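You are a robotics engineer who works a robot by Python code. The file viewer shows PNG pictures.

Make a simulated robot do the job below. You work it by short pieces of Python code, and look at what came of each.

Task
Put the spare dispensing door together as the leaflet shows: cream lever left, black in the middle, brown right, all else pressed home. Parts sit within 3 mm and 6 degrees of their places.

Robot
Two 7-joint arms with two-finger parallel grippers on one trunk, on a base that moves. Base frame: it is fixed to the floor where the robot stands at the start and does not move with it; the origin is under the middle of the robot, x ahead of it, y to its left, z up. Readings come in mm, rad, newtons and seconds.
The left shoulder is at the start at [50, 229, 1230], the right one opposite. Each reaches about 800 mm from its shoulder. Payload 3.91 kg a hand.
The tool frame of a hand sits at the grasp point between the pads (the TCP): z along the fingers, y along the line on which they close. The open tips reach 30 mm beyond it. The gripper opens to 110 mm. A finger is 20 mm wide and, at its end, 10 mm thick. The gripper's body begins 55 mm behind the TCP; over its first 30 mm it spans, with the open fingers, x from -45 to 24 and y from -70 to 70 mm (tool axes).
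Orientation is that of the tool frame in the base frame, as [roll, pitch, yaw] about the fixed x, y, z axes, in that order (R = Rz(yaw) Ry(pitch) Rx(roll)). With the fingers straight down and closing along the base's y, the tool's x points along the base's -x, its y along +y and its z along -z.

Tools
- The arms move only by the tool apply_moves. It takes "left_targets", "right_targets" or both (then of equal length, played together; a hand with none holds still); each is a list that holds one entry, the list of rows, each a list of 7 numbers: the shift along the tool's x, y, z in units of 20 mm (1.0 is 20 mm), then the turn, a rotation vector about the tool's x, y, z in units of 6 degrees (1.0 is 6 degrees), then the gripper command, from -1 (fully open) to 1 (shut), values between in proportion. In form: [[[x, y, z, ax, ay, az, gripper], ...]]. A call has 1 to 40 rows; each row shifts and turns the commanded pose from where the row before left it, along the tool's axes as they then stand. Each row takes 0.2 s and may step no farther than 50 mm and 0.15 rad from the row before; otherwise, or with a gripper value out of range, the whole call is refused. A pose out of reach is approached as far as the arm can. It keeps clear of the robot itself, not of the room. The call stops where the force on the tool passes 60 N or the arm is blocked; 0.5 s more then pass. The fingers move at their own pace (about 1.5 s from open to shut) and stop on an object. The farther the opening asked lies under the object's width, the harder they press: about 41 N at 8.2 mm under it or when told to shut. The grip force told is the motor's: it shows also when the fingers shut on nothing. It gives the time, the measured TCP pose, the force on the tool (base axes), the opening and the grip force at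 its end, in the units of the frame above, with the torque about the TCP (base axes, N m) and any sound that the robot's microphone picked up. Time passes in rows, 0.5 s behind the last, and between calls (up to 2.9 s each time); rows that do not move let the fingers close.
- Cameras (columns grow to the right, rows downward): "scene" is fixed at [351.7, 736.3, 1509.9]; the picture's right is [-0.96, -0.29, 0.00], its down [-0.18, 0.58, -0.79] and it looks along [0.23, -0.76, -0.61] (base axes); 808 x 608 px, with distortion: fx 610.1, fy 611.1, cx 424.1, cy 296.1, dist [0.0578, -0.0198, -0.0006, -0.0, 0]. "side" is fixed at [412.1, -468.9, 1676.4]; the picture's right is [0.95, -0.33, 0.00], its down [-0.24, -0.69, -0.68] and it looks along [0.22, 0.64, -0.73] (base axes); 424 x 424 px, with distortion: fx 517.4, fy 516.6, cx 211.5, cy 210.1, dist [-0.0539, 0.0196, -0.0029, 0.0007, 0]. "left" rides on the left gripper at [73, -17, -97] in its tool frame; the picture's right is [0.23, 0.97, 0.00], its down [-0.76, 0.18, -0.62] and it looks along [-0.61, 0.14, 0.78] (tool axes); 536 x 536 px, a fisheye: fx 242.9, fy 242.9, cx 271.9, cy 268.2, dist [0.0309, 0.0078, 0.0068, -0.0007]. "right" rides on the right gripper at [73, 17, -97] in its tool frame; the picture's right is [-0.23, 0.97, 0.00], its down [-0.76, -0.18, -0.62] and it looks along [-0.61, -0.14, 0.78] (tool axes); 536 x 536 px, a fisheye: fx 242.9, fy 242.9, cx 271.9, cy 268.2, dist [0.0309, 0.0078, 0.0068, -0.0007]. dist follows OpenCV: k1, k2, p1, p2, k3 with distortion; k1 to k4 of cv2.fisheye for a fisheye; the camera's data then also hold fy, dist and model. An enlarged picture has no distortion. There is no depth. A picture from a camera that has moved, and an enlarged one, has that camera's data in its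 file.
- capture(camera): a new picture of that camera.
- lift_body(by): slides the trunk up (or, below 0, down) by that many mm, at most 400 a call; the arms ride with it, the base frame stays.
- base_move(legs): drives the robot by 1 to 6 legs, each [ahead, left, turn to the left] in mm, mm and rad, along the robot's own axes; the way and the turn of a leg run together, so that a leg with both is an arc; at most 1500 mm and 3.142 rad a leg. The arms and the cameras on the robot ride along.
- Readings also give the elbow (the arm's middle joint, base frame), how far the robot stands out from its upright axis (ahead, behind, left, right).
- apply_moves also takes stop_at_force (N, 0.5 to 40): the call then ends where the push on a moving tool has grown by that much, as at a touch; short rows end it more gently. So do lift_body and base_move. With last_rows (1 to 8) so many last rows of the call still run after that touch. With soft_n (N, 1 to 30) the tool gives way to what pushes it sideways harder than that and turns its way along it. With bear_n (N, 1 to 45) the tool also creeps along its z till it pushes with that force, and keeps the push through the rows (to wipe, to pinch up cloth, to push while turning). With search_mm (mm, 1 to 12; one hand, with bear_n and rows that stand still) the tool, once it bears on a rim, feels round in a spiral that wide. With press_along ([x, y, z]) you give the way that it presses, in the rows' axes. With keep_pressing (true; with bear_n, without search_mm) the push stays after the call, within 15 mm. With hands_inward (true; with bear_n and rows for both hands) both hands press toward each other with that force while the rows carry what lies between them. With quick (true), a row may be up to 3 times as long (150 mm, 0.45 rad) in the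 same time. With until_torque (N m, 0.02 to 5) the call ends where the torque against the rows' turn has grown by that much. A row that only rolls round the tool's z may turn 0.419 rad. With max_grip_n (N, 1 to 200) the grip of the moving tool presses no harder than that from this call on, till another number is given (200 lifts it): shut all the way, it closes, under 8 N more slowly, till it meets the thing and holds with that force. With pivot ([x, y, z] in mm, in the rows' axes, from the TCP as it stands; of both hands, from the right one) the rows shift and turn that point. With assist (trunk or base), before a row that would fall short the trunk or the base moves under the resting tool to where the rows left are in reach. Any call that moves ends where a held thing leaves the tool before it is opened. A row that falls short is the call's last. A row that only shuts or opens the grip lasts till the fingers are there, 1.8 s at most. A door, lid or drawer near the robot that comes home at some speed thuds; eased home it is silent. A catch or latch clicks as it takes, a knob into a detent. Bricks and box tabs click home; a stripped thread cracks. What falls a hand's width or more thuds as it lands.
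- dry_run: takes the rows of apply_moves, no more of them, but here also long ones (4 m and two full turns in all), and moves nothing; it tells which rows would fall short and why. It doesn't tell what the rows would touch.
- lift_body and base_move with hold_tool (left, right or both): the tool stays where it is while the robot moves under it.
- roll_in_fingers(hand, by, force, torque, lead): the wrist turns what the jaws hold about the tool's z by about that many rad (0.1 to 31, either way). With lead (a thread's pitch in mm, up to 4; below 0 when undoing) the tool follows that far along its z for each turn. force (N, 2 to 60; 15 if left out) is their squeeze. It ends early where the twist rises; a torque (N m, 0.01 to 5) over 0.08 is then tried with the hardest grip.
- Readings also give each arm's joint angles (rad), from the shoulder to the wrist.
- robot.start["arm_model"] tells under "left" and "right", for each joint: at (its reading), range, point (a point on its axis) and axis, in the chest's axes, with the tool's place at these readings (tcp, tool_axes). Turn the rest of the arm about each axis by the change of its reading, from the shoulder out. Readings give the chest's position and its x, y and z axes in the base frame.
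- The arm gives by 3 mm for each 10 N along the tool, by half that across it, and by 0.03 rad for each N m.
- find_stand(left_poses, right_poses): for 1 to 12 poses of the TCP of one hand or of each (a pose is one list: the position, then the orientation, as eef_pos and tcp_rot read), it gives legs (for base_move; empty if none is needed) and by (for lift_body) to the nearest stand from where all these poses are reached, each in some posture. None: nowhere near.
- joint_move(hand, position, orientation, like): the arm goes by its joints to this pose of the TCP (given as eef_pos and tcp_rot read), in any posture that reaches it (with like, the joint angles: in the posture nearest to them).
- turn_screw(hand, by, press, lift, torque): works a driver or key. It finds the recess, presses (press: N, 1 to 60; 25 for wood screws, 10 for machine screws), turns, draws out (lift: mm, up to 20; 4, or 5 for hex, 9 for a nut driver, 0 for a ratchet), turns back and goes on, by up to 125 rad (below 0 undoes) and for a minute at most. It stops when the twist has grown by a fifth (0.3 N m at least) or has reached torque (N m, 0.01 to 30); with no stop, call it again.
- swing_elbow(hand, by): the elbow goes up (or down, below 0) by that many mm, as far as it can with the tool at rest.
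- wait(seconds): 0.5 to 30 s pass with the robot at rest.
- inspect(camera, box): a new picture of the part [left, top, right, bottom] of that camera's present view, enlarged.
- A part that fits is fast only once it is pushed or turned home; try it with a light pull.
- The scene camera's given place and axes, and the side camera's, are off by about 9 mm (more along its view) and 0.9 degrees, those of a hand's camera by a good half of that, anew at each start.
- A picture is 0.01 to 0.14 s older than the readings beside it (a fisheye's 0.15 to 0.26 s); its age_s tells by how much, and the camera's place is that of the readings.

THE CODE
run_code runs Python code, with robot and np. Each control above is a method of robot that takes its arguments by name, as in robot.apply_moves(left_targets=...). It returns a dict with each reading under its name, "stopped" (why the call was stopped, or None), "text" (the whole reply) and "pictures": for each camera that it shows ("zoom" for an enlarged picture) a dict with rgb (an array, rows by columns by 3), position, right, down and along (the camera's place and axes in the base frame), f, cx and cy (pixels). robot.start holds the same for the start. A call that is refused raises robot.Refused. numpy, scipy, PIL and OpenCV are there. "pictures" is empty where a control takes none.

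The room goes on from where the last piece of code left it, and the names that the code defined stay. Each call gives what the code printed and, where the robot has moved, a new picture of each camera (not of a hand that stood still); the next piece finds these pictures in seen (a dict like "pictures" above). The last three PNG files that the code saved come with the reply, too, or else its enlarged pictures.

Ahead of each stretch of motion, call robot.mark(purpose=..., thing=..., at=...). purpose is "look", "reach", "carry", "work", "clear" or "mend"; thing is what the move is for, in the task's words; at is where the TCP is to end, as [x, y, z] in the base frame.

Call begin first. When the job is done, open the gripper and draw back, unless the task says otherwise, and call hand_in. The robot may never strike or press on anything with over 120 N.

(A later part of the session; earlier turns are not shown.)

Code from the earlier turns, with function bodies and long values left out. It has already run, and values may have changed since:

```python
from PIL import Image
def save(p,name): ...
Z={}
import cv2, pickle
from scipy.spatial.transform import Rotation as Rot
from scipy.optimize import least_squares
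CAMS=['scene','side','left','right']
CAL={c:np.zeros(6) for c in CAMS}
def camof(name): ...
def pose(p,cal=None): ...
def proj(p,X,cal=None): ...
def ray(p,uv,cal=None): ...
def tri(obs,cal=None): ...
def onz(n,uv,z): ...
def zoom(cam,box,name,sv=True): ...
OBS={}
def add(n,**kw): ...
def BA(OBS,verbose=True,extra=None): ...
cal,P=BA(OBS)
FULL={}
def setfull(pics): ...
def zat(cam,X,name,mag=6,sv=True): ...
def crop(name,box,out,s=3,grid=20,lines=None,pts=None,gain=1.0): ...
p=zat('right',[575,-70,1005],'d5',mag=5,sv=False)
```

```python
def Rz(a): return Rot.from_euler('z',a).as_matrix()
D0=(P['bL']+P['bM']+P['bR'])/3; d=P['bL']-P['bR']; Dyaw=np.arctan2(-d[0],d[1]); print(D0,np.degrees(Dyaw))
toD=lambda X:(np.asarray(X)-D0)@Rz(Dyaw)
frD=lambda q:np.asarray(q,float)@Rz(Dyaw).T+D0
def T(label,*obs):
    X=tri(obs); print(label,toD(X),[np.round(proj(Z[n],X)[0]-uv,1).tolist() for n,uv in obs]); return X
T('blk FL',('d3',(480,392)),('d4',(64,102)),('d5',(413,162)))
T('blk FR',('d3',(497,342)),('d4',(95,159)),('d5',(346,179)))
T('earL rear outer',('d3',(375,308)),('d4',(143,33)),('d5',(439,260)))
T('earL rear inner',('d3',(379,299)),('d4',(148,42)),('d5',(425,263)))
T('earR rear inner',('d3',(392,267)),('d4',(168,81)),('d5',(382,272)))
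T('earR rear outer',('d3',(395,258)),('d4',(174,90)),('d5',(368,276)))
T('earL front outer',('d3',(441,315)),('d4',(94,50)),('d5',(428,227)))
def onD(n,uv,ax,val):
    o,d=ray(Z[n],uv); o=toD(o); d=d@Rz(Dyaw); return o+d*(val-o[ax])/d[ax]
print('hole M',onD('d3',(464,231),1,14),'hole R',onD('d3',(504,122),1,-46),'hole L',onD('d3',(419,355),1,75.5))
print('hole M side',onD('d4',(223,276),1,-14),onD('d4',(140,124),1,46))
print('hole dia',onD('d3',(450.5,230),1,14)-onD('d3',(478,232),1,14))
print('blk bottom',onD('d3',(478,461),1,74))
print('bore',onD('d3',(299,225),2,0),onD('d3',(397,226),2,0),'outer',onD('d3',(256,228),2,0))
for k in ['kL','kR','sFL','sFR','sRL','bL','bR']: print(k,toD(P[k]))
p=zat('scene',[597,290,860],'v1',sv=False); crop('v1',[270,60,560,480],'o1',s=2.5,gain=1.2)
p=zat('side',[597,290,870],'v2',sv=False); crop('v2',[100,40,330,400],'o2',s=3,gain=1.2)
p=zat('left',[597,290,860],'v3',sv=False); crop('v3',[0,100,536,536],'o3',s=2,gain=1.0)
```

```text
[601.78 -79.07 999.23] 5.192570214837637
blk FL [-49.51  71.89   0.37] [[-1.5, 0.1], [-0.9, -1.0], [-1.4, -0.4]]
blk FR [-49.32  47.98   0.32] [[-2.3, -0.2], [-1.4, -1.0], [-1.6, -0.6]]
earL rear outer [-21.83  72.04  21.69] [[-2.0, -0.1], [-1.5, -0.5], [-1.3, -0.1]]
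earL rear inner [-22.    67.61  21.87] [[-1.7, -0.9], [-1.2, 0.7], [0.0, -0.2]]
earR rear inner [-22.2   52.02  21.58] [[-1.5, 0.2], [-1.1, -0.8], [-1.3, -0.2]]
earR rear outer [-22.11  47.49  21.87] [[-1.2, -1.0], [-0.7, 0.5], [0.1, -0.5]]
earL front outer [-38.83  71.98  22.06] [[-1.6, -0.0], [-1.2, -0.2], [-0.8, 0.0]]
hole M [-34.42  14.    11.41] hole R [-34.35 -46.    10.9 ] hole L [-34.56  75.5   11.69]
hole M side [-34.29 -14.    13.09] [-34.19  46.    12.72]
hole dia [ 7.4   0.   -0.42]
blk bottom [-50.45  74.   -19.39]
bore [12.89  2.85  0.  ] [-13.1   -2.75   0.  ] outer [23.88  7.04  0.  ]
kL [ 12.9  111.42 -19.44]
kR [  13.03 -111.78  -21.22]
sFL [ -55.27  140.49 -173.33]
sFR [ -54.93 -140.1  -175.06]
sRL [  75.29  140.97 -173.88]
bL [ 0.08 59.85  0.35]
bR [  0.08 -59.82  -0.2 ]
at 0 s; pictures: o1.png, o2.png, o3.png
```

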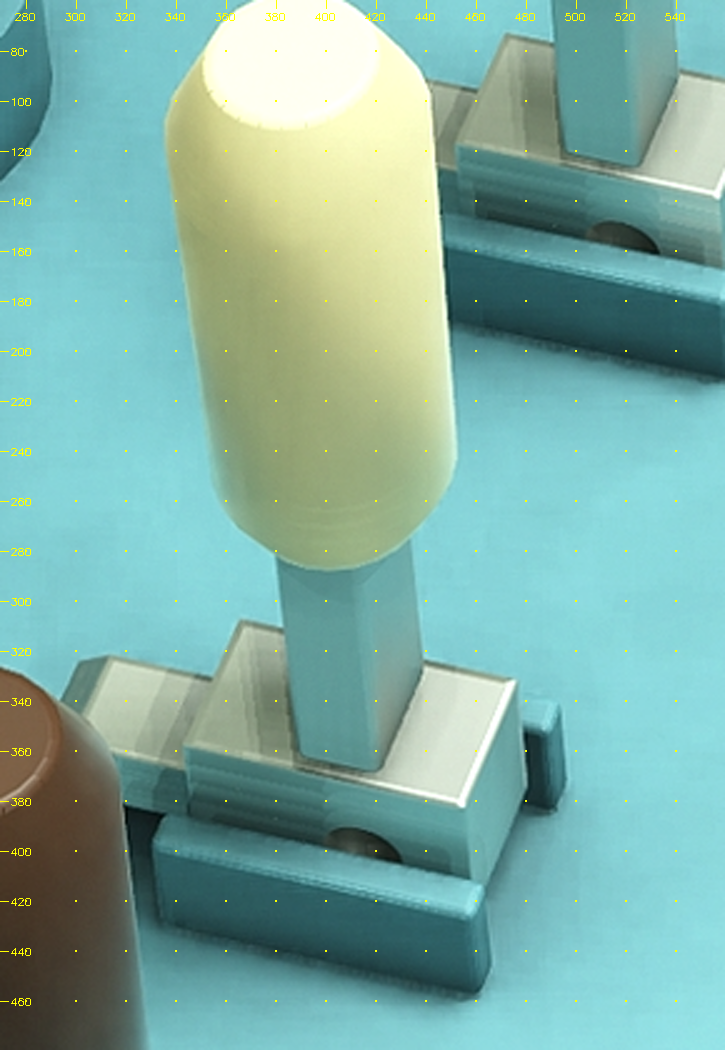

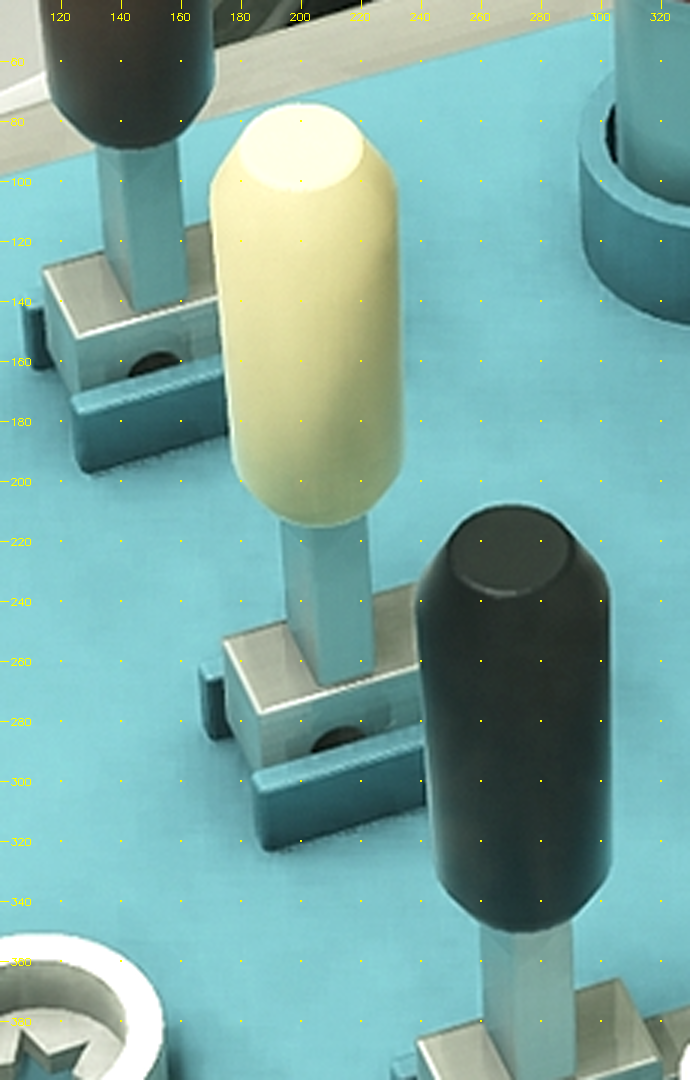

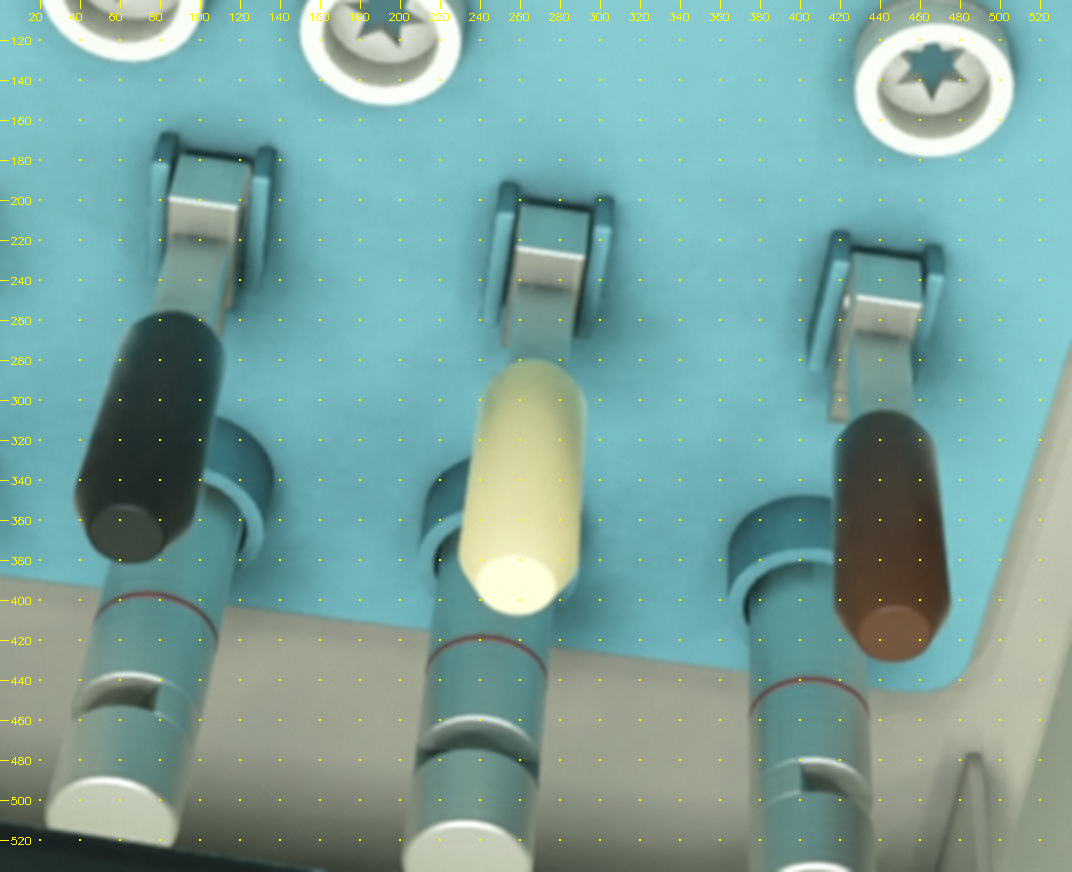

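```python
from scipy.ndimage import map_coordinates, gaussian_filter
def circ(c,r,a0=0,a1=360,n=72,ax=None):
    a=np.radians(np.linspace(a0,a1,n)); q=np.c_[r*np.cos(a),r*np.sin(a),0*a]
    if ax is not None: q=q@ax.T
    return np.asarray(c,float)+q
def edges(name,X,win=5,thr=4,sig=0.8,pol=0):
    """search along normals of projected polyline X; return idx, points, normals"""
    p=Z[name]; im=gaussian_filter(p['rgb'].astype(float),(sig,sig,0)); uv=proj(p,X)
    t=np.gradient(uv,axis=0); t/=np.linalg.norm(t,axis=1)[:,None]; nr=np.c_[t[:,1],-t[:,0]]
    s=np.arange(-win-1,win+1.01,0.25); I=[];E=[];N=[]
    H,W=im.shape[:2]
    for i in range(len(uv)):
        q=uv[i]+s[:,None]*nr[i]
        if q.min()<1 or q[:,0].max()>W-2 or q[:,1].max()>H-2: continue
        v=np.stack([map_coordinates(im[:,:,c],[q[:,1],q[:,0]],order=1) for c in range(3)],1)
        dv=(v[4:]-v[:-4]); g=np.linalg.norm(dv,axis=1)/1.73
        if pol: g=g*(np.sign(dv.sum(1))==pol)
        k=np.argmax(g)
        if g[k]<thr or k<2 or k>len(g)-3: continue
        w=g[k-2:k+3]-g[k-2:k+3].min()+1e-9; ss=(s[2:-2][k-2:k+3]*w).sum()/w.sum()
        I.append(i);E.append(uv[i]+ss*nr[i]);N.append(nr[i])
    return np.array(I,int),np.array(E),np.array(N)
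def fitell(name,c,r,win=6,a0=0,a1=360,fixr=False,it=3,pol=0):
    """fit a horizontal circle at given z in one picture; return centre, r, rms"""
    c=np.array(c,float)
    for k in range(it):
        I,E,N=edges(name,circ(c,r,a0,a1),win if k==0 else max(2,win/2),pol=pol)
        if len(I)<10: return None
        f=lambda x:((proj(Z[name],circ([x[0],x[1],c[2]],r if fixr else x[2],a0,a1))[I]-E)*N).sum(1)
        s=least_squares(f,[c[0],c[1],r],loss='cauchy',f_scale=0.4)
        c[:2]=s.x[:2]; r=r if fixr else s.x[2]
    return c,r,np.median(np.abs(s.fun)),len(I)
OB2={}
def addfit(key,name,c,r,**kw):
    o=fitell(name,c,r,**kw)
    if o is None: print(key,name,'fail'); return
    print(key,name,o[0],round(o[1],2),round(o[2],2),o[3])
    OB2.setdefault(key,[]).append((name,tuple(proj(Z[name],o[0])[0])))
for cam in ['scene','side','right']:
    for k,r in [('bL',13.3),('bM',13.3),('bR',13.3),('kL',10.5),('kR',10.5)]:
        if cam=='scene' and k=='kR': continue
        n=f'A_{cam}_{k}'; zat(cam,P[k],n,sv=False); addfit(k,n,P[k],r,win=5)
for cam in ['scene','side','left','right']:
    for k,r in [('cA',11),('cB',11),('cC',11),('brown',7),('cream',7),('black',7)]:
        if cam=='right' and k in('cC','black'): continue
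        n=f'A_{cam}_{k}'; zat(cam,P[k],n,sv=False); addfit(k,n,P[k],r,win=5)
```

```text
bL A_scene_bL [596.44 -19.56 999.58] 13.28 0.16 72
bM A_scene_bM [601.98 -79.47 999.08] 13.27 0.16 72
bR A_scene_bR [ 607.32 -138.57  999.03] 13.24 0.14 72
kL A_scene_kL [604.28  33.68 979.79] 11.75 0.48 72
bL A_side_bL [596.66 -19.67 999.58] 13.3 0.12 72
bM A_side_bM [602.21 -79.2  999.08] 13.3 0.14 72
bR A_side_bR [ 607.66 -139.11  999.03] 13.31 0.13 72
kL A_side_kL [604.34  33.14 979.79] 11.66 0.34 72
kR A_side_kR [ 625.21 -189.52  978.01] 11.49 0.21 72
bL A_right_bL [596.27 -19.45 999.58] 13.16 0.11 60
bM A_right_bM [601.82 -79.14 999.08] 13.2 0.12 66
bR A_right_bR [ 606.74 -138.72  999.03] 13.17 0.12 64
kL A_right_kL [604.    33.36 979.79] 11.61 0.25 68
kR A_right_kR [ 624.26 -189.55  978.01] 11.84 0.33 72
cA A_scene_cA [532.55 356.47 839.71] 11.38 0.13 72
cB A_scene_cB [545.49 247.77 839.06] 11.36 0.13 70
cC A_scene_cC [546.53 197.98 839.63] 11.33 0.13 72
brown A_scene_brown [592.07 359.45 933.7 ] 6.78 0.49 66
cream A_scene_cream [595.62 290.14 933.81] 7.29 0.14 71
black A_scene_black [599.46 219.7  933.49] 6.97 0.32 68
cA A_side_cA [533.04 357.16 839.71] 11.27 0.12 69
cB A_side_cB [545.79 249.42 839.06] 11.29 0.12 72
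cC A_side_cC [546.89 198.83 839.63] 11.28 0.12 67
brown A_side_brown [592.09 359.64 933.7 ] 7.18 0.15 68
cream A_side_cream [595.74 289.47 933.81] 7.26 0.14 71
black A_side_black [599.42 220.06 933.49] 7.06 0.16 66
cA A_left_cA [535.07 355.72 839.71] 11.14 0.13 69
cB A_left_cB [548.1  248.02 839.06] 11.18 0.13 71
cC A_left_cC [548.88 197.91 839.63] 11.16 0.13 69
brown A_left_brown [592.51 359.18 933.7 ] 7.14 0.16 68
cream A_left_cream [596.03 289.66 933.81] 7.34 0.15 69
black A_left_black [599.9  220.1  933.49] 7.1 0.28 68
cA A_right_cA [534.92 357.94 839.71] 11.17 0.15 72
cB A_right_cB [547.5  249.76 839.06] 11.19 0.12 67
brown A_right_brown [593.44 360.01 933.7 ] 7.18 0.15 69
cream A_right_cream [596.9  289.98 933.81] 7.36 0.14 69
at 0 s; pictures: 061_zoom.png, 062_zoom.png, 063_zoom.png
```

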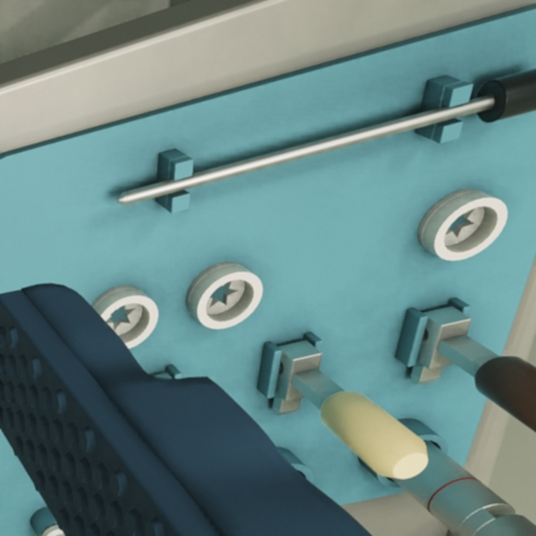

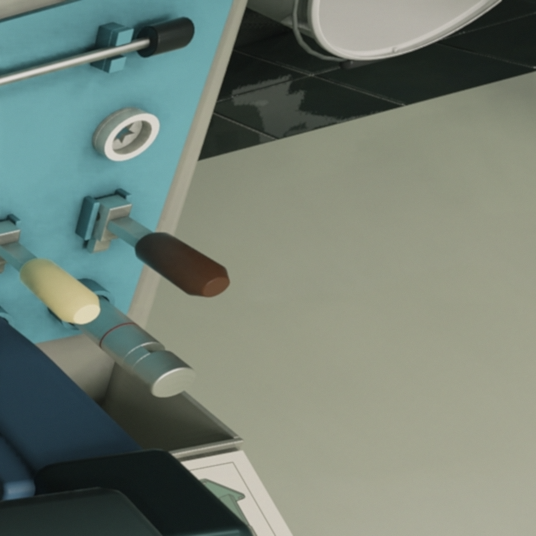

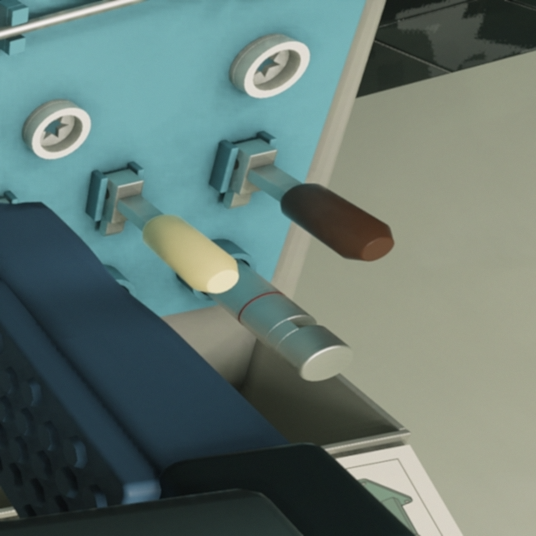

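```python
for cam in ['scene','side','left','right']:
    for k in ['sFL','sFR','sRL']:
        if cam=='left' or (cam=='side' and k!='sFL'): continue
        n=f'A_{cam}_{k}'; zat(cam,P[k],n,sv=False); addfit(k,n,P[k],3.5,win=4)
O={k:list(v) for k,v in OB2.items()}
for k in ['pA','pB','pC','g1','g2']: O[k]=OBS[k]
def level(cal,P):
    r=[]
    for g,s in [(['bL','bM','bR'],.05),(['kL','kR'],.2),(['cA','cB','cC'],.05),(['brown','cream','black'],.2),(['pA','pB','pC'],.4),(['g1','g2'],.4),(['sFL','sFR','sRL'],.3)]:
        z=np.array([P[k][2] for k in g if k in P]); r+=list((z-z.mean())/s)
    return r
cal,P=BA(O,extra=level); CAL.update(cal)
D0=(P['bL']+P['bM']+P['bR'])/3; d=P['bL']-P['bR']; Dyaw=np.arctan2(-d[0],d[1]); print(D0,np.degrees(Dyaw),np.linalg.norm(d))
for k in ['kL','kR','sFL','sFR','sRL','bL','bR']: print(k,toD(P[k]))
crop('A_scene_pA' if 'A_scene_pA' in Z else 't6',[120,80,380,530],'o1',s=2.4,gain=1.1)
```

```text
sFL A_scene_sFL [533.89  55.63 825.9 ] 3.84 0.12 72
sFR A_scene_sFR [ 559.69 -223.41  824.17] 3.94 0.13 72
sRL A_scene_sRL [664.21  67.47 825.35] 3.92 0.12 72
sFL A_side_sFL [534.25  55.88 825.9 ] 3.82 0.12 72
sFL A_right_sFL [534.74  56.19 825.9 ] 3.86 0.13 72
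sFR A_right_sFR [ 559.6  -223.52  824.17] 3.92 0.14 72
sRL A_right_sRL [664.38  67.39 825.35] 4.0 0.12 48
scene [-3.62 -0.88 -6.19] [ 0.32  0.09 -0.86]
side [-4.33 -1.93  1.13] [-0.21  0.08 -0.03]
left [-2.02  0.71 -0.07] [ 0.1  -0.18 -0.04]
right [-0.46 -1.65  1.55] [-0.24  0.12 -0.14]
bL [ 596.36  -20.02 1001.34] [('A_scene_bL', [-0.1, -0.1]), ('A_side_bL', [0.0, -0.2]), ('A_right_bL', [-0.2, -0.3])]
bM [ 601.72  -79.62 1001.34] [('A_scene_bM', [-0.2, -0.0]), ('A_side_bM', [0.0, -0.1]), ('A_right_bM', [-0.2, -0.3])]
bR [ 607.09 -139.23 1001.34] [('A_scene_bR', [-0.1, -0.0]), ('A_side_bR', [-0.1, -0.0]), ('A_right_bR', [-0.1, 0.0])]
kL [604.22  32.85 981.25] [('A_scene_kL', [0.2, 0.1]), ('A_side_kL', [0.4, -0.1]), ('A_right_kL', [-0.0, -0.3])]
kR [ 624.28 -189.66  981.21] [('A_side_kR', [-0.2, 0.1]), ('A_right_kR', [0.1, 0.5])]
cA [533.14 354.85 842.85] [('A_scene_cA', [-0.0, -0.2]), ('A_side_cA', [0.2, 0.1]), ('A_left_cA', [0.5, -0.2]), ('A_right_cA', [0.1, -0.0])]
cB [545.72 247.12 842.85] [('A_scene_cB', [-0.0, -0.2]), ('A_side_cB', [0.1, -0.1]), ('A_left_cB', [0.1, -0.2]), ('A_right_cB', [0.1, -0.1])]
cC [546.87 197.11 842.85] [('A_scene_cC', [-0.0, 0.0]), ('A_side_cC', [0.1, 0.2]), ('A_left_cC', [0.2, -0.1])]
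brown [591.94 358.32 935.44] [('A_scene_brown', [-0.0, 0.4]), ('A_side_brown', [0.0, 0.1]), ('A_left_brown', [-0.5, -0.0]), ('A_right_brown', [-0.1, -0.0])]
cream [595.69 288.87 935.29] [('A_scene_cream', [-0.0, -0.4]), ('A_side_cream', [-0.1, -0.4]), ('A_left_cream', [0.1, 0.1]), ('A_right_cream', [0.1, -0.5])]
black [599.27 219.05 935.38] [('A_scene_black', [0.2, 0.3]), ('A_side_black', [0.2, -0.1]), ('A_left_black', [-0.2, 0.2])]
sFL [534.28  54.82 829.19] [('A_scene_sFL', [-0.0, 0.2]), ('A_side_sFL', [-0.0, 0.3]), ('A_right_sFL', [0.2, 0.2])]
sFR [ 559.32 -223.46  829.1 ] [('A_scene_sFR', [0.1, 0.1]), ('A_right_sFR', [0.0, 0.2])]
sRL [663.5   66.35 829.05] [('A_scene_sRL', [0.2, -0.1]), ('A_right_sRL', [0.2, 0.3])]
pA [669.58 362.65 933.94] [('t1', [-0.2, 0.4]), ('t3', [-0.3, 0.2]), ('l1', [-0.3, -0.5]), ('r2', [-0.3, 0.6])]
pB [673.13 292.88 933.57] [('t1', [-0.2, -0.3]), ('t3', [-0.3, -1.6]), ('l1', [-0.5, -0.8])]
pC [676.55 223.8  933.75] [('t1', [-0.2, -0.1]), ('t3', [-0.8, 1.5]), ('l1', [0.4, 1.2])]
g1 [679.58 168.2  902.64] [('t1', [-0.1, 0.6]), ('t3', [0.4, -0.2]), ('l1', [-0.5, -0.5])]
g2 [610.02 164.34 902.32] [('t1', [0.3, -0.3]), ('t3', [-0.4, 0.3]), ('l1', [0.4, 1.2])]
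[ 601.72  -79.63 1001.34] 5.140552670767748 119.69127686606285
kL [ 12.56 111.8  -20.09]
kR [  12.61 -111.61  -20.13]
sFL [ -55.12  139.94 -172.15]
sFR [ -55.12 -139.46 -172.23]
sRL [  74.61  139.86 -172.29]
bL [ 0.   59.84 -0.  ]
bR [  0.   -59.85  -0.  ]
at 0 s; pictures: o1.png
```

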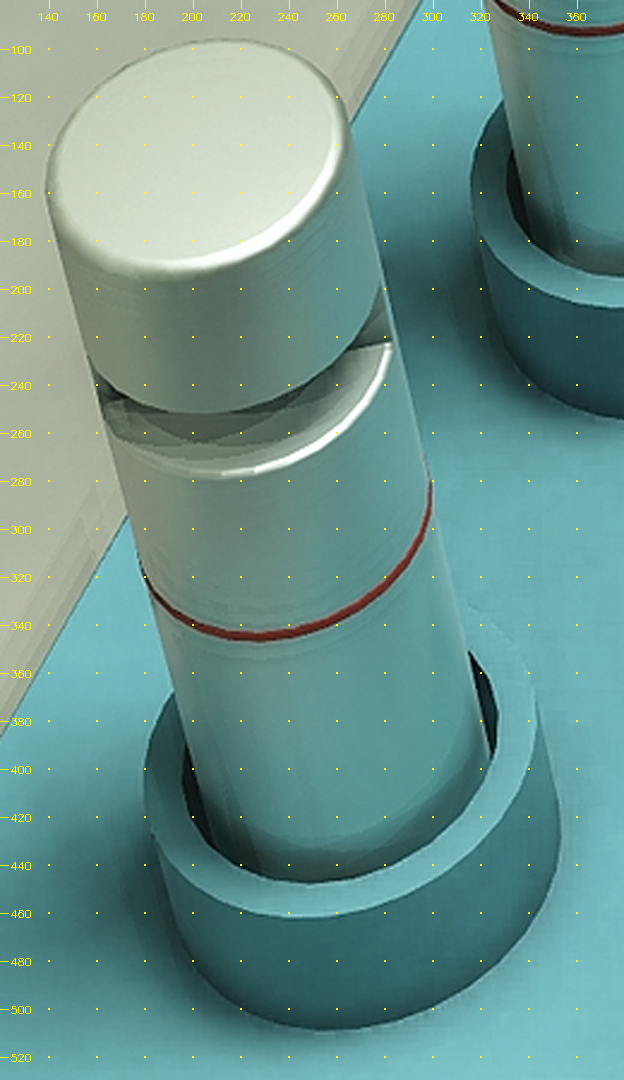

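```python
ims={}
for cam,s,hw in [('scene',3,85),('side',4,60),('left',5,48)]:
    row=[]
    for k in ['pA','pB','pC']:
        n=f'N_{cam}_{k}'; X=P[k]-[0,0,24]; zat(cam,X,n,sv=False); u,v=proj(Z[n],X)[0]
        c=crop(n,[int(u)-hw,int(v)-int(hw*1.4),int(u)+hw,int(v)+int(hw*1.4)],None,s=s,gain=1.15,grid=20 if cam=='scene' else 10); row.append(c)
    h=min(r.shape[0] for r in row); Image.fromarray(np.hstack([r[:h] for r in row])).save('o_'+cam+'.png')
```

```text
at 0 s; pictures: o_scene.png, o_side.png, o_left.png
```

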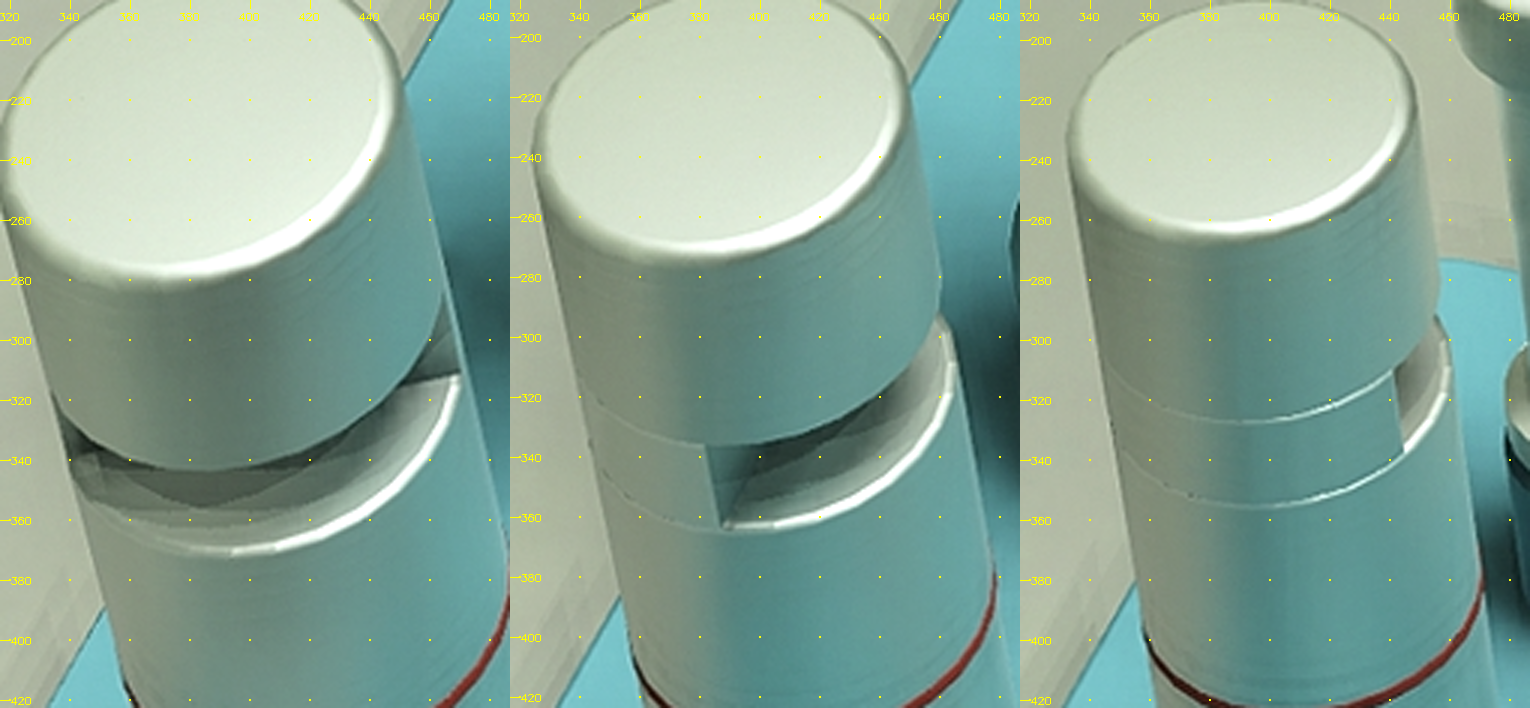

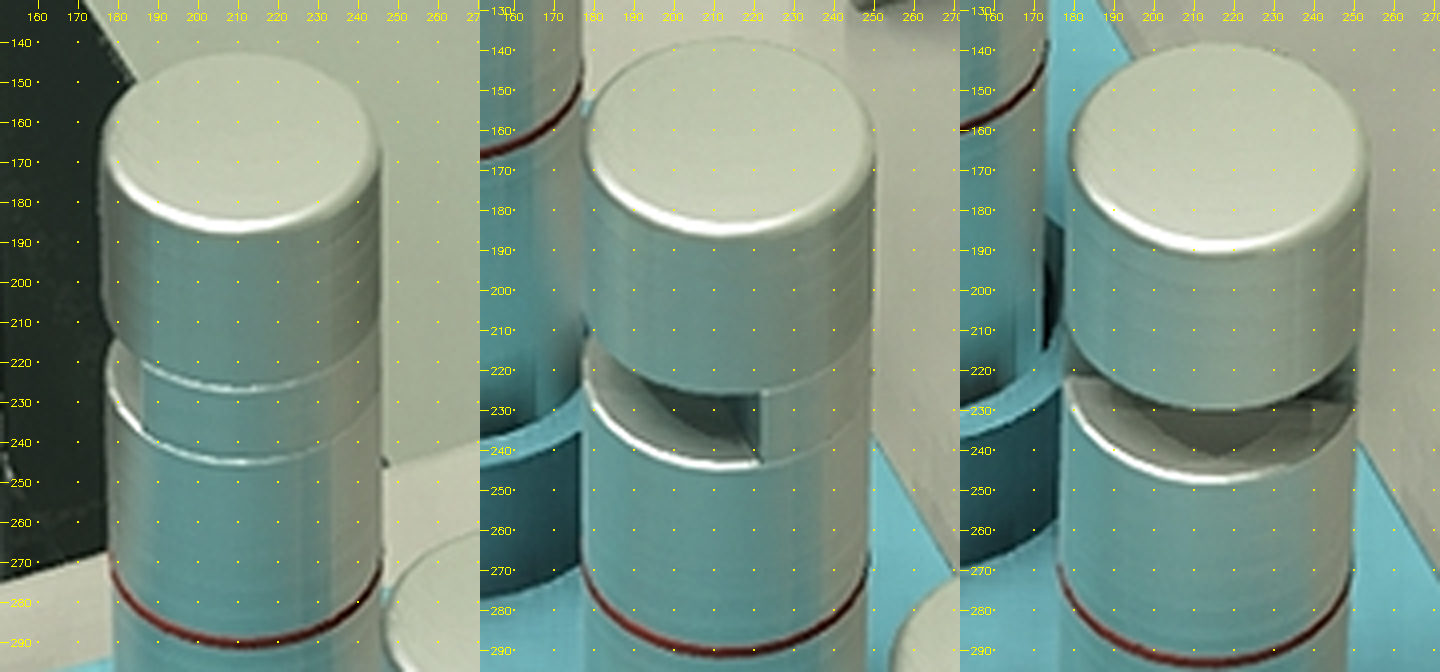

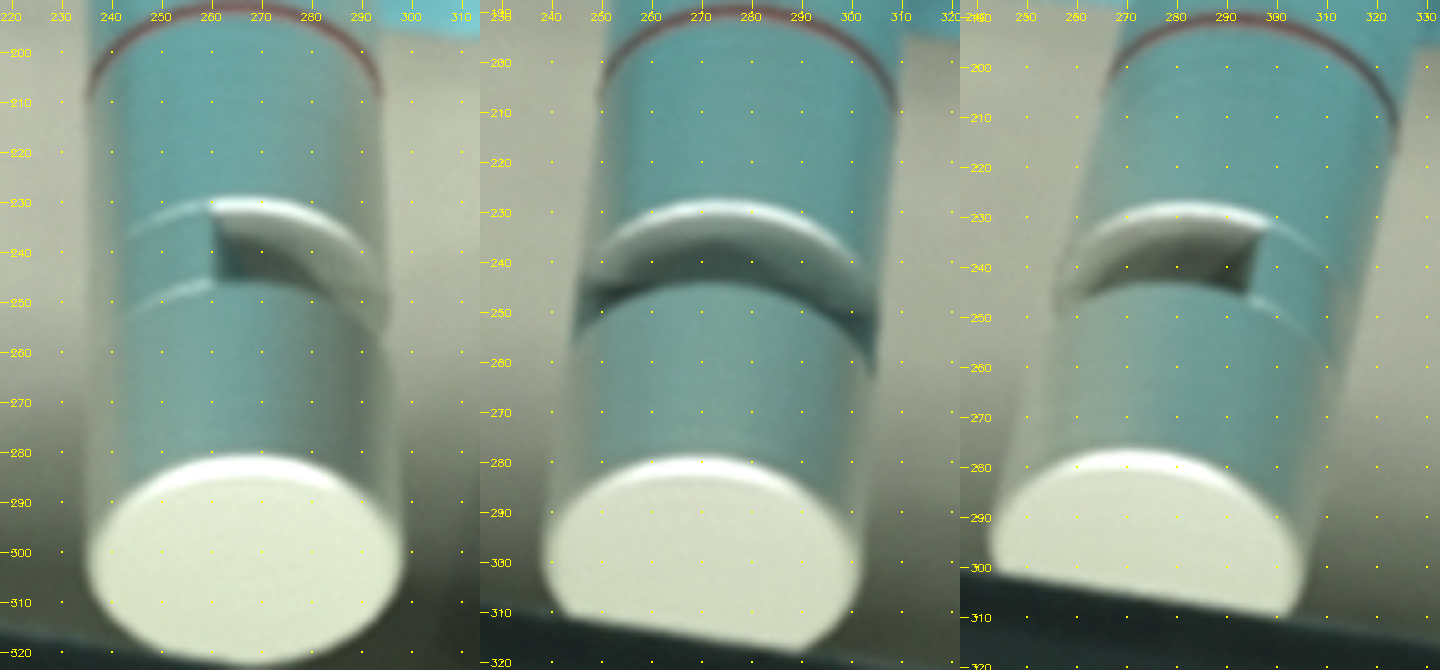

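```python
def silh(name,c,r,z0,z1,n=16,axis=None):
    o,_=pose(Z[name]); c=np.asarray(c,float)
    d=o[:2]-c[:2]; D=np.linalg.norm(d); a=np.arctan2(d[1],d[0]); b=np.arccos(r/D)
    return [np.c_[np.full(n,c[0]+r*np.cos(a+s*b)),np.full(n,c[1]+r*np.sin(a+s*b)),np.linspace(z0,z1,n)] for s in(1,-1)]
def fitcyl(names,c,r,spans,win=4,fixr=False):
    x=np.array([c[0],c[1],r],float)
    for it in range(3):
        D=[]
        for n in names:
            for sp in spans:
                for j,L in enumerate(silh(n,x,x[2],*sp)):
                    I,E,N=edges(n,L,win if it==0 else 2.5)
                    if len(I)>2: D.append((n,sp,j,I,E,N))
        f=lambda x:np.concatenate([((proj(Z[n],silh(n,x,r if fixr else x[2],*sp)[j])[I]-E)*N).sum(1) for n,sp,j,I,E,N in D])
        s=least_squares(f,x,loss='cauchy',f_scale=0.4); x=s.x
        if fixr: x[2]=r
    return x,np.median(np.abs(s.fun)),len(s.fun)
def oncyl(n,uv,c,r):
    o,d=ray(Z[n],uv); q=o[:2]-c[:2]; a=d[:2]@d[:2]; b=2*q@d[:2]; cc=q@q-r*r; disc=max(b*b-4*a*cc,0)
    X=o+d*(-b-np.sqrt(disc))/(2*a); return round(np.degrees(np.arctan2(X[1]-c[1],X[0]-c[0]))%360,1),round(X[2],1)
PX={}
for k in ['pA','pB','pC']:
    x,e,m=fitcyl([f'N_{c}_{k}' for c in ['scene','side','left']],P[k],13,[(916,930),(865,900)]); PX[k]=x; print(k,x,e,m)
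for k,L in {'pA':[('scene',(470,312)),('scene',(342,339)),('side',(186,237)),('side',(186,220)),('left',(260.5,231)),('left',(260.5,246)),('side',(210,290.5)),('side',(210,245)),('side',(210,227))],
 'pB':[('scene',(387.5,364)),('scene',(382,336)),('side',(222.5,245)),('side',(222,225.5))],
 'pC':[('scene',(444.5,338)),('scene',(441,310)),('side',(177.5,222)),('side',(249.5,229)),('left',(298,231)),('left',(294,246))]}.items():
    print(k,[(c,oncyl(f'N_{c}_{k}',uv,PX[k],PX[k][2])) for c,uv in L])
for k in ['brown','cream','black']:
    print(k,fitcyl([f'A_{c}_{k}' for c in ['scene','side','left']],P[k],11,[(885,922)]))
Tyaw=np.arctan2(P['black'][0]-P['brown'][0],P['brown'][1]-P['black'][1]); print('tray yaw',np.degrees(Tyaw))
def TL(label,*obs):
    X=tri(obs); print(label,(X-P['cream']*[1,1,0])@Rz(Tyaw),[np.round(proj(Z[n],X)[0]-uv,1).tolist() for n,uv in obs]); return X
TL('body FL top',('v1',(455,382)),('v2',(174,252)),('v3',(293,228)))
TL('body FR top',('v1',(476,331)),('v2',(187,277)),('v3',(258,224)))
def onL(n,uv,ax,val):
    o,d=ray(Z[n],uv); o=(o-P['cream']*[1,1,0])@Rz(Tyaw); d=d@Rz(Tyaw); return o+d*(val-o[ax])/d[ax]
print('rear L top',onL('v1',(343,358),1,7),'rear R top',onL('v1',(366,307),1,-7),'hole top',onL('v1',(413,390),1,7), 'hole sides',onL('v1',(400,395),1,7),onL('v1',(431,404),1,7))
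print('front bottom',onL('v3',(295,204),0,-12),onL('v3',(261,200),0,-12))
zat('scene',[600,358,845],'v4',sv=False); crop('v4',[260,180,560,420],'o1',s=4,gain=1.1)
zat('scene',P['cC']*.5+P['cB']*.5,'v5',sv=False); crop('v5',[250,100,560,500],'o2',s=2.5)
zat('scene',[645,166,870],'v6',sv=False); crop('v6',[150,100,650,500],'o3',s=2.5)
```

```text
pA [669.69 362.73  12.95] 0.38755795900300305 168
pB [673.35 292.93  12.91] 0.32454835560912776 144
pC [677.   223.25  12.9 ] 0.23894051712643585 167
pA [('scene', (np.float64(200.9), np.float64(907.1))), ('scene', (np.float64(59.1), np.float64(911.0))), ('side', (np.float64(204.4), np.float64(906.4))), ('side', (np.float64(205.5), np.float64(915.0))), ('left', (np.float64(204.5), np.float64(906.7))), ('left', (np.float64(205.0), np.float64(915.0))), ('side', (np.float64(247.6), np.float64(883.0))), ('side', (np.float64(249.1), np.float64(906.1))), ('side', (np.float64(249.7), np.float64(915.0)))]
pB [('scene', (np.float64(102.7), np.float64(906.4))), ('scene', (np.float64(102.6), np.float64(915.3))), ('side', (np.float64(265.2), np.float64(905.5))), ('side', (np.float64(264.2), np.float64(915.1)))]
pC [('scene', (np.float64(161.5), np.float64(906.4))), ('scene', (np.float64(162.1), np.float64(915.3))), ('side', (np.float64(167.3), np.float64(906.9))), ('side', (np.float64(319.1), np.float64(907.0))), ('left', (np.float64(161.8), np.float64(906.3))), ('left', (np.float64(162.8), np.float64(915.3)))]
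brown (array([592.04, 358.71,  10.51]), np.float64(0.459447592575443), 96)
cream (array([595.51, 288.83,  10.57]), np.float64(0.5262275571281255), 96)
code14:4: RuntimeWarning: invalid value encountered in arccos
  d=o[:2]-c[:2]; D=np.linalg.norm(d); a=np.arctan2(d[1],d[0]); b=np.arccos(r/D)
black (array([599.29, 219.11,  10.44]), np.float64(0.6120913428935375), 96)
tray yaw 3.014464459361872
body FL top [-11.93   7.01 849.89] [[-0.2, 0.4], [-0.3, 0.1], [-0.2, 0.2]]
body FR top [-11.74  -6.94 850.1 ] [[-0.5, -0.7], [-0.2, 0.4], [0.4, -0.0]]
rear L top [ 13.84   7.   849.63] rear R top [ 13.82  -7.   849.7 ] hole top [ -1.9    7.   843.77] hole sides [  1.32   7.   840.91] [ -5.81   7.   840.18]
front bottom [-12.     7.16 833.18] [-12.    -6.95 833.82]
at 0 s; pictures: o1.png, o2.png, o3.png
```

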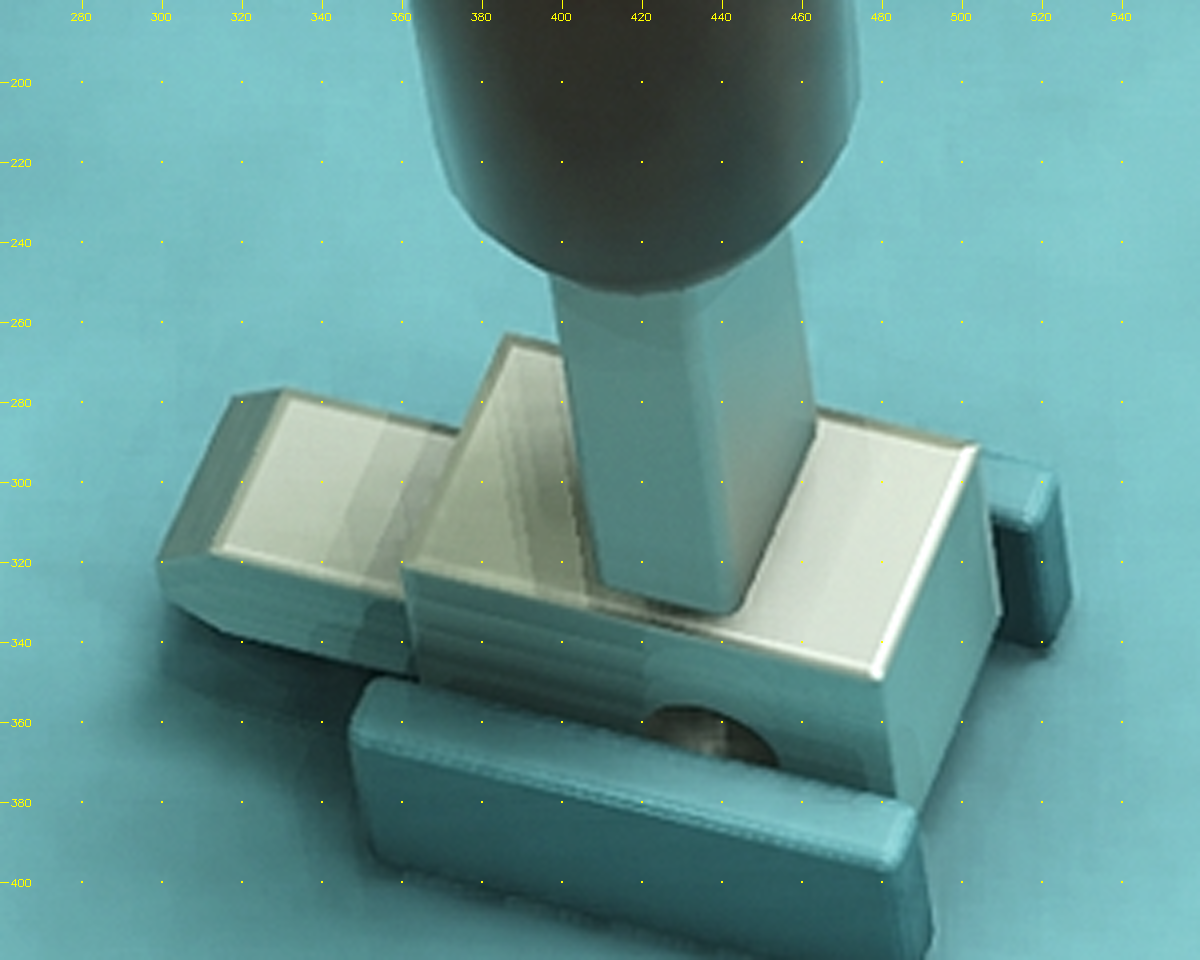

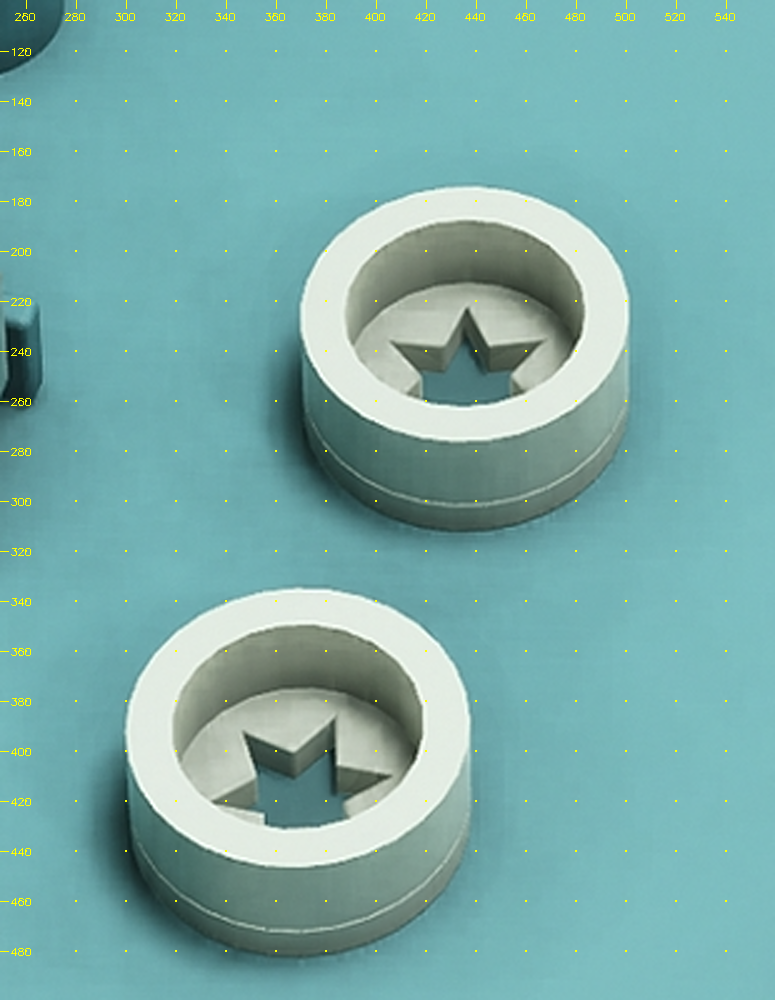

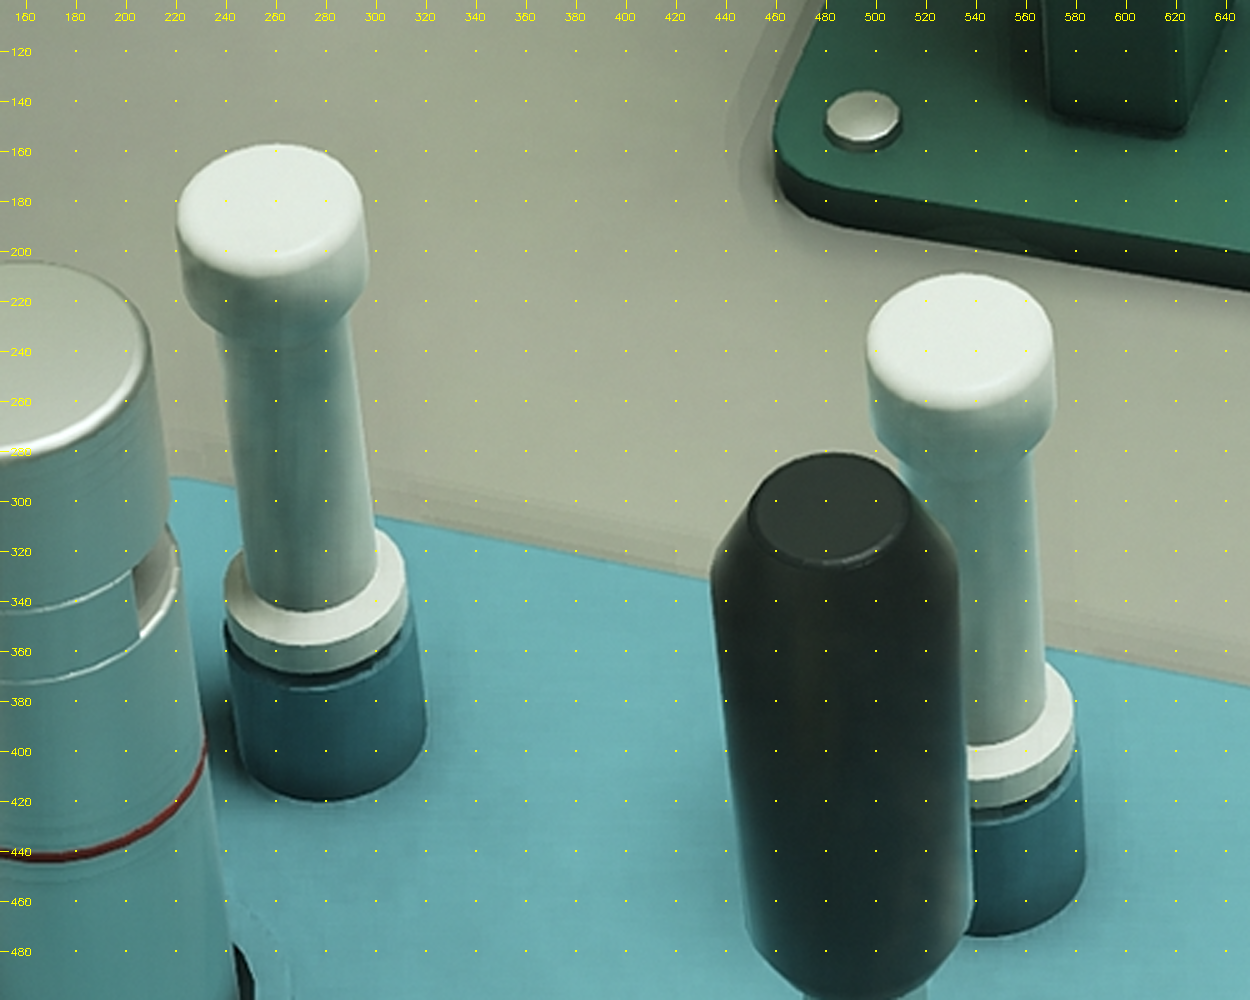

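```python
def onL(n,uv,ax,val,k='brown'):
    o,d=ray(Z[n],uv); o=(o-P[k]*[1,1,0])@Rz(Tyaw); d=d@Rz(Tyaw); return o+d*(val-o[ax])/d[ax]
print('body',onL('v4',(360,322),1,7),onL('v4',(479,349),1,7),'hole',onL('v4',(420,360),1,7),onL('v4',(454,371),1,7),onL('v4',(435,356),1,7))
print('toe',[onL('v4',uv,1,5) for uv in[(312,318),(299,320),(299,327),(314,337),(360,329),(363,348)]],onL('v4',(331,277),1,-5))
print('rail foot',onL('v4',(420,410),1,11.5))
print('cap outer',fitell('v5',P['cC'],15.5),fitell('v5',P['cB'],15.5))
print('cap',[oncyl('v5',uv,P['cC'],15.5) for uv in[(436,276),(436,301.5),(436,312)]])
for k in['g1','g2']:
    for c in ['scene','side','left']: zat(c,P[k]-[0,0,25],f'G_{c}_{k}',sv=False)
    PX[k]=fitcyl([f'G_{c}_{k}' for c in ['scene','side','left']],P[k],6.5,[(862,885)])[0]; print(k,PX[k],fitcyl([f'G_{c}_{k}' for c in ['scene','side','left']],P[k],9,[(894,899)]))
print('plug',[oncyl('v6',uv,PX['g1'],9) for uv in[(258,210),(263,232),(275,358),(277,369),(278,375),(282,420)]])
zat('scene',[490,345,842],'R1',sv=False); zat('scene',[495,215,842],'R2',sv=False); zat('left',[490,345,842],'R3',sv=False); zat('left',[495,215,842],'R4',sv=False); zat('side',[490,345,842],'R5',sv=False); zat('side',[495,215,842],'R6',sv=False)
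def pair(names,X,hw,out,ss):
    row=[]
    for n,h,s in zip(names,hw,ss):
        u,v=proj(Z[n],X)[0]; row.append(crop(n,[int(u)-h,int(v)-h,int(u)+h,int(v)+h],None,s=s,grid=20))
    H=max(r.shape[0] for r in row); Image.fromarray(np.hstack([np.pad(r,((0,H-r.shape[0]),(0,0),(0,0))) for r in row])).save(out+'.png')
pair(['R1','R3','R5'],[480,355,842],[140,70,70],'o1',[2,4,4])
pair(['R2','R4','R6'],[490,200,842],[140,70,70],'o2',[2,4,4])
zoom('left',[90,0,330,200],'F1',sv=False); zoom('right',[140,0,380,200],'F2',sv=False)
Image.fromarray(np.hstack([crop('F1',[0,0,536,536],None,s=1.5,grid=40,gain=1.8),crop('F2',[0,0,536,536],None,s=1.5,grid=40,gain=1.8)])).save('o3.png')
```

```text
body [ 14.15   7.   848.9 ] [-11.56   7.   849.49] hole [  1.99   7.   840.27] [ -5.29   7.   839.25] [ -1.53   7.   843.08]
toe [array([ 26.16,   5.  , 842.69]), array([ 29.24,   5.  , 840.79]), array([ 29.54,   5.  , 838.19]), array([ 26.5 ,   5.  , 835.82]), array([ 15.61,   5.  , 842.9 ]), array([ 15.67,   5.  , 836.14])] [ 26.23  -5.   842.48]
rail foot [  1.2   11.5  829.59]
cap outer (array([546.97, 197.12, 842.85]), np.float64(15.445854680653934), np.float64(0.11169869480062908), 72) (array([545.74, 247.06, 842.85]), np.float64(15.442542782334591), np.float64(0.11390019818863115), 72)
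cap [(np.float64(109.0), np.float64(843.0)), (np.float64(108.7), np.float64(833.9)), (np.float64(108.5), np.float64(830.2))]
g1 [679.57 168.26   6.28] (array([679.7 , 168.38,   8.88]), np.float64(0.16843120018945223), 72)
g2 [609.72 164.52   6.22] (array([609.97, 164.61,   8.83]), np.float64(0.16151931959302135), 78)
plug [(np.float64(114.4), np.float64(902.1)), (np.float64(117.8), np.float64(894.7)), (np.float64(112.3), np.float64(851.7)), (np.float64(113.3), np.float64(847.8)), (np.float64(113.7), np.float64(845.7)), (np.float64(111.2), np.float64(829.6))]
at 0 s; pictures: o1.png, o2.png, o3.png
```

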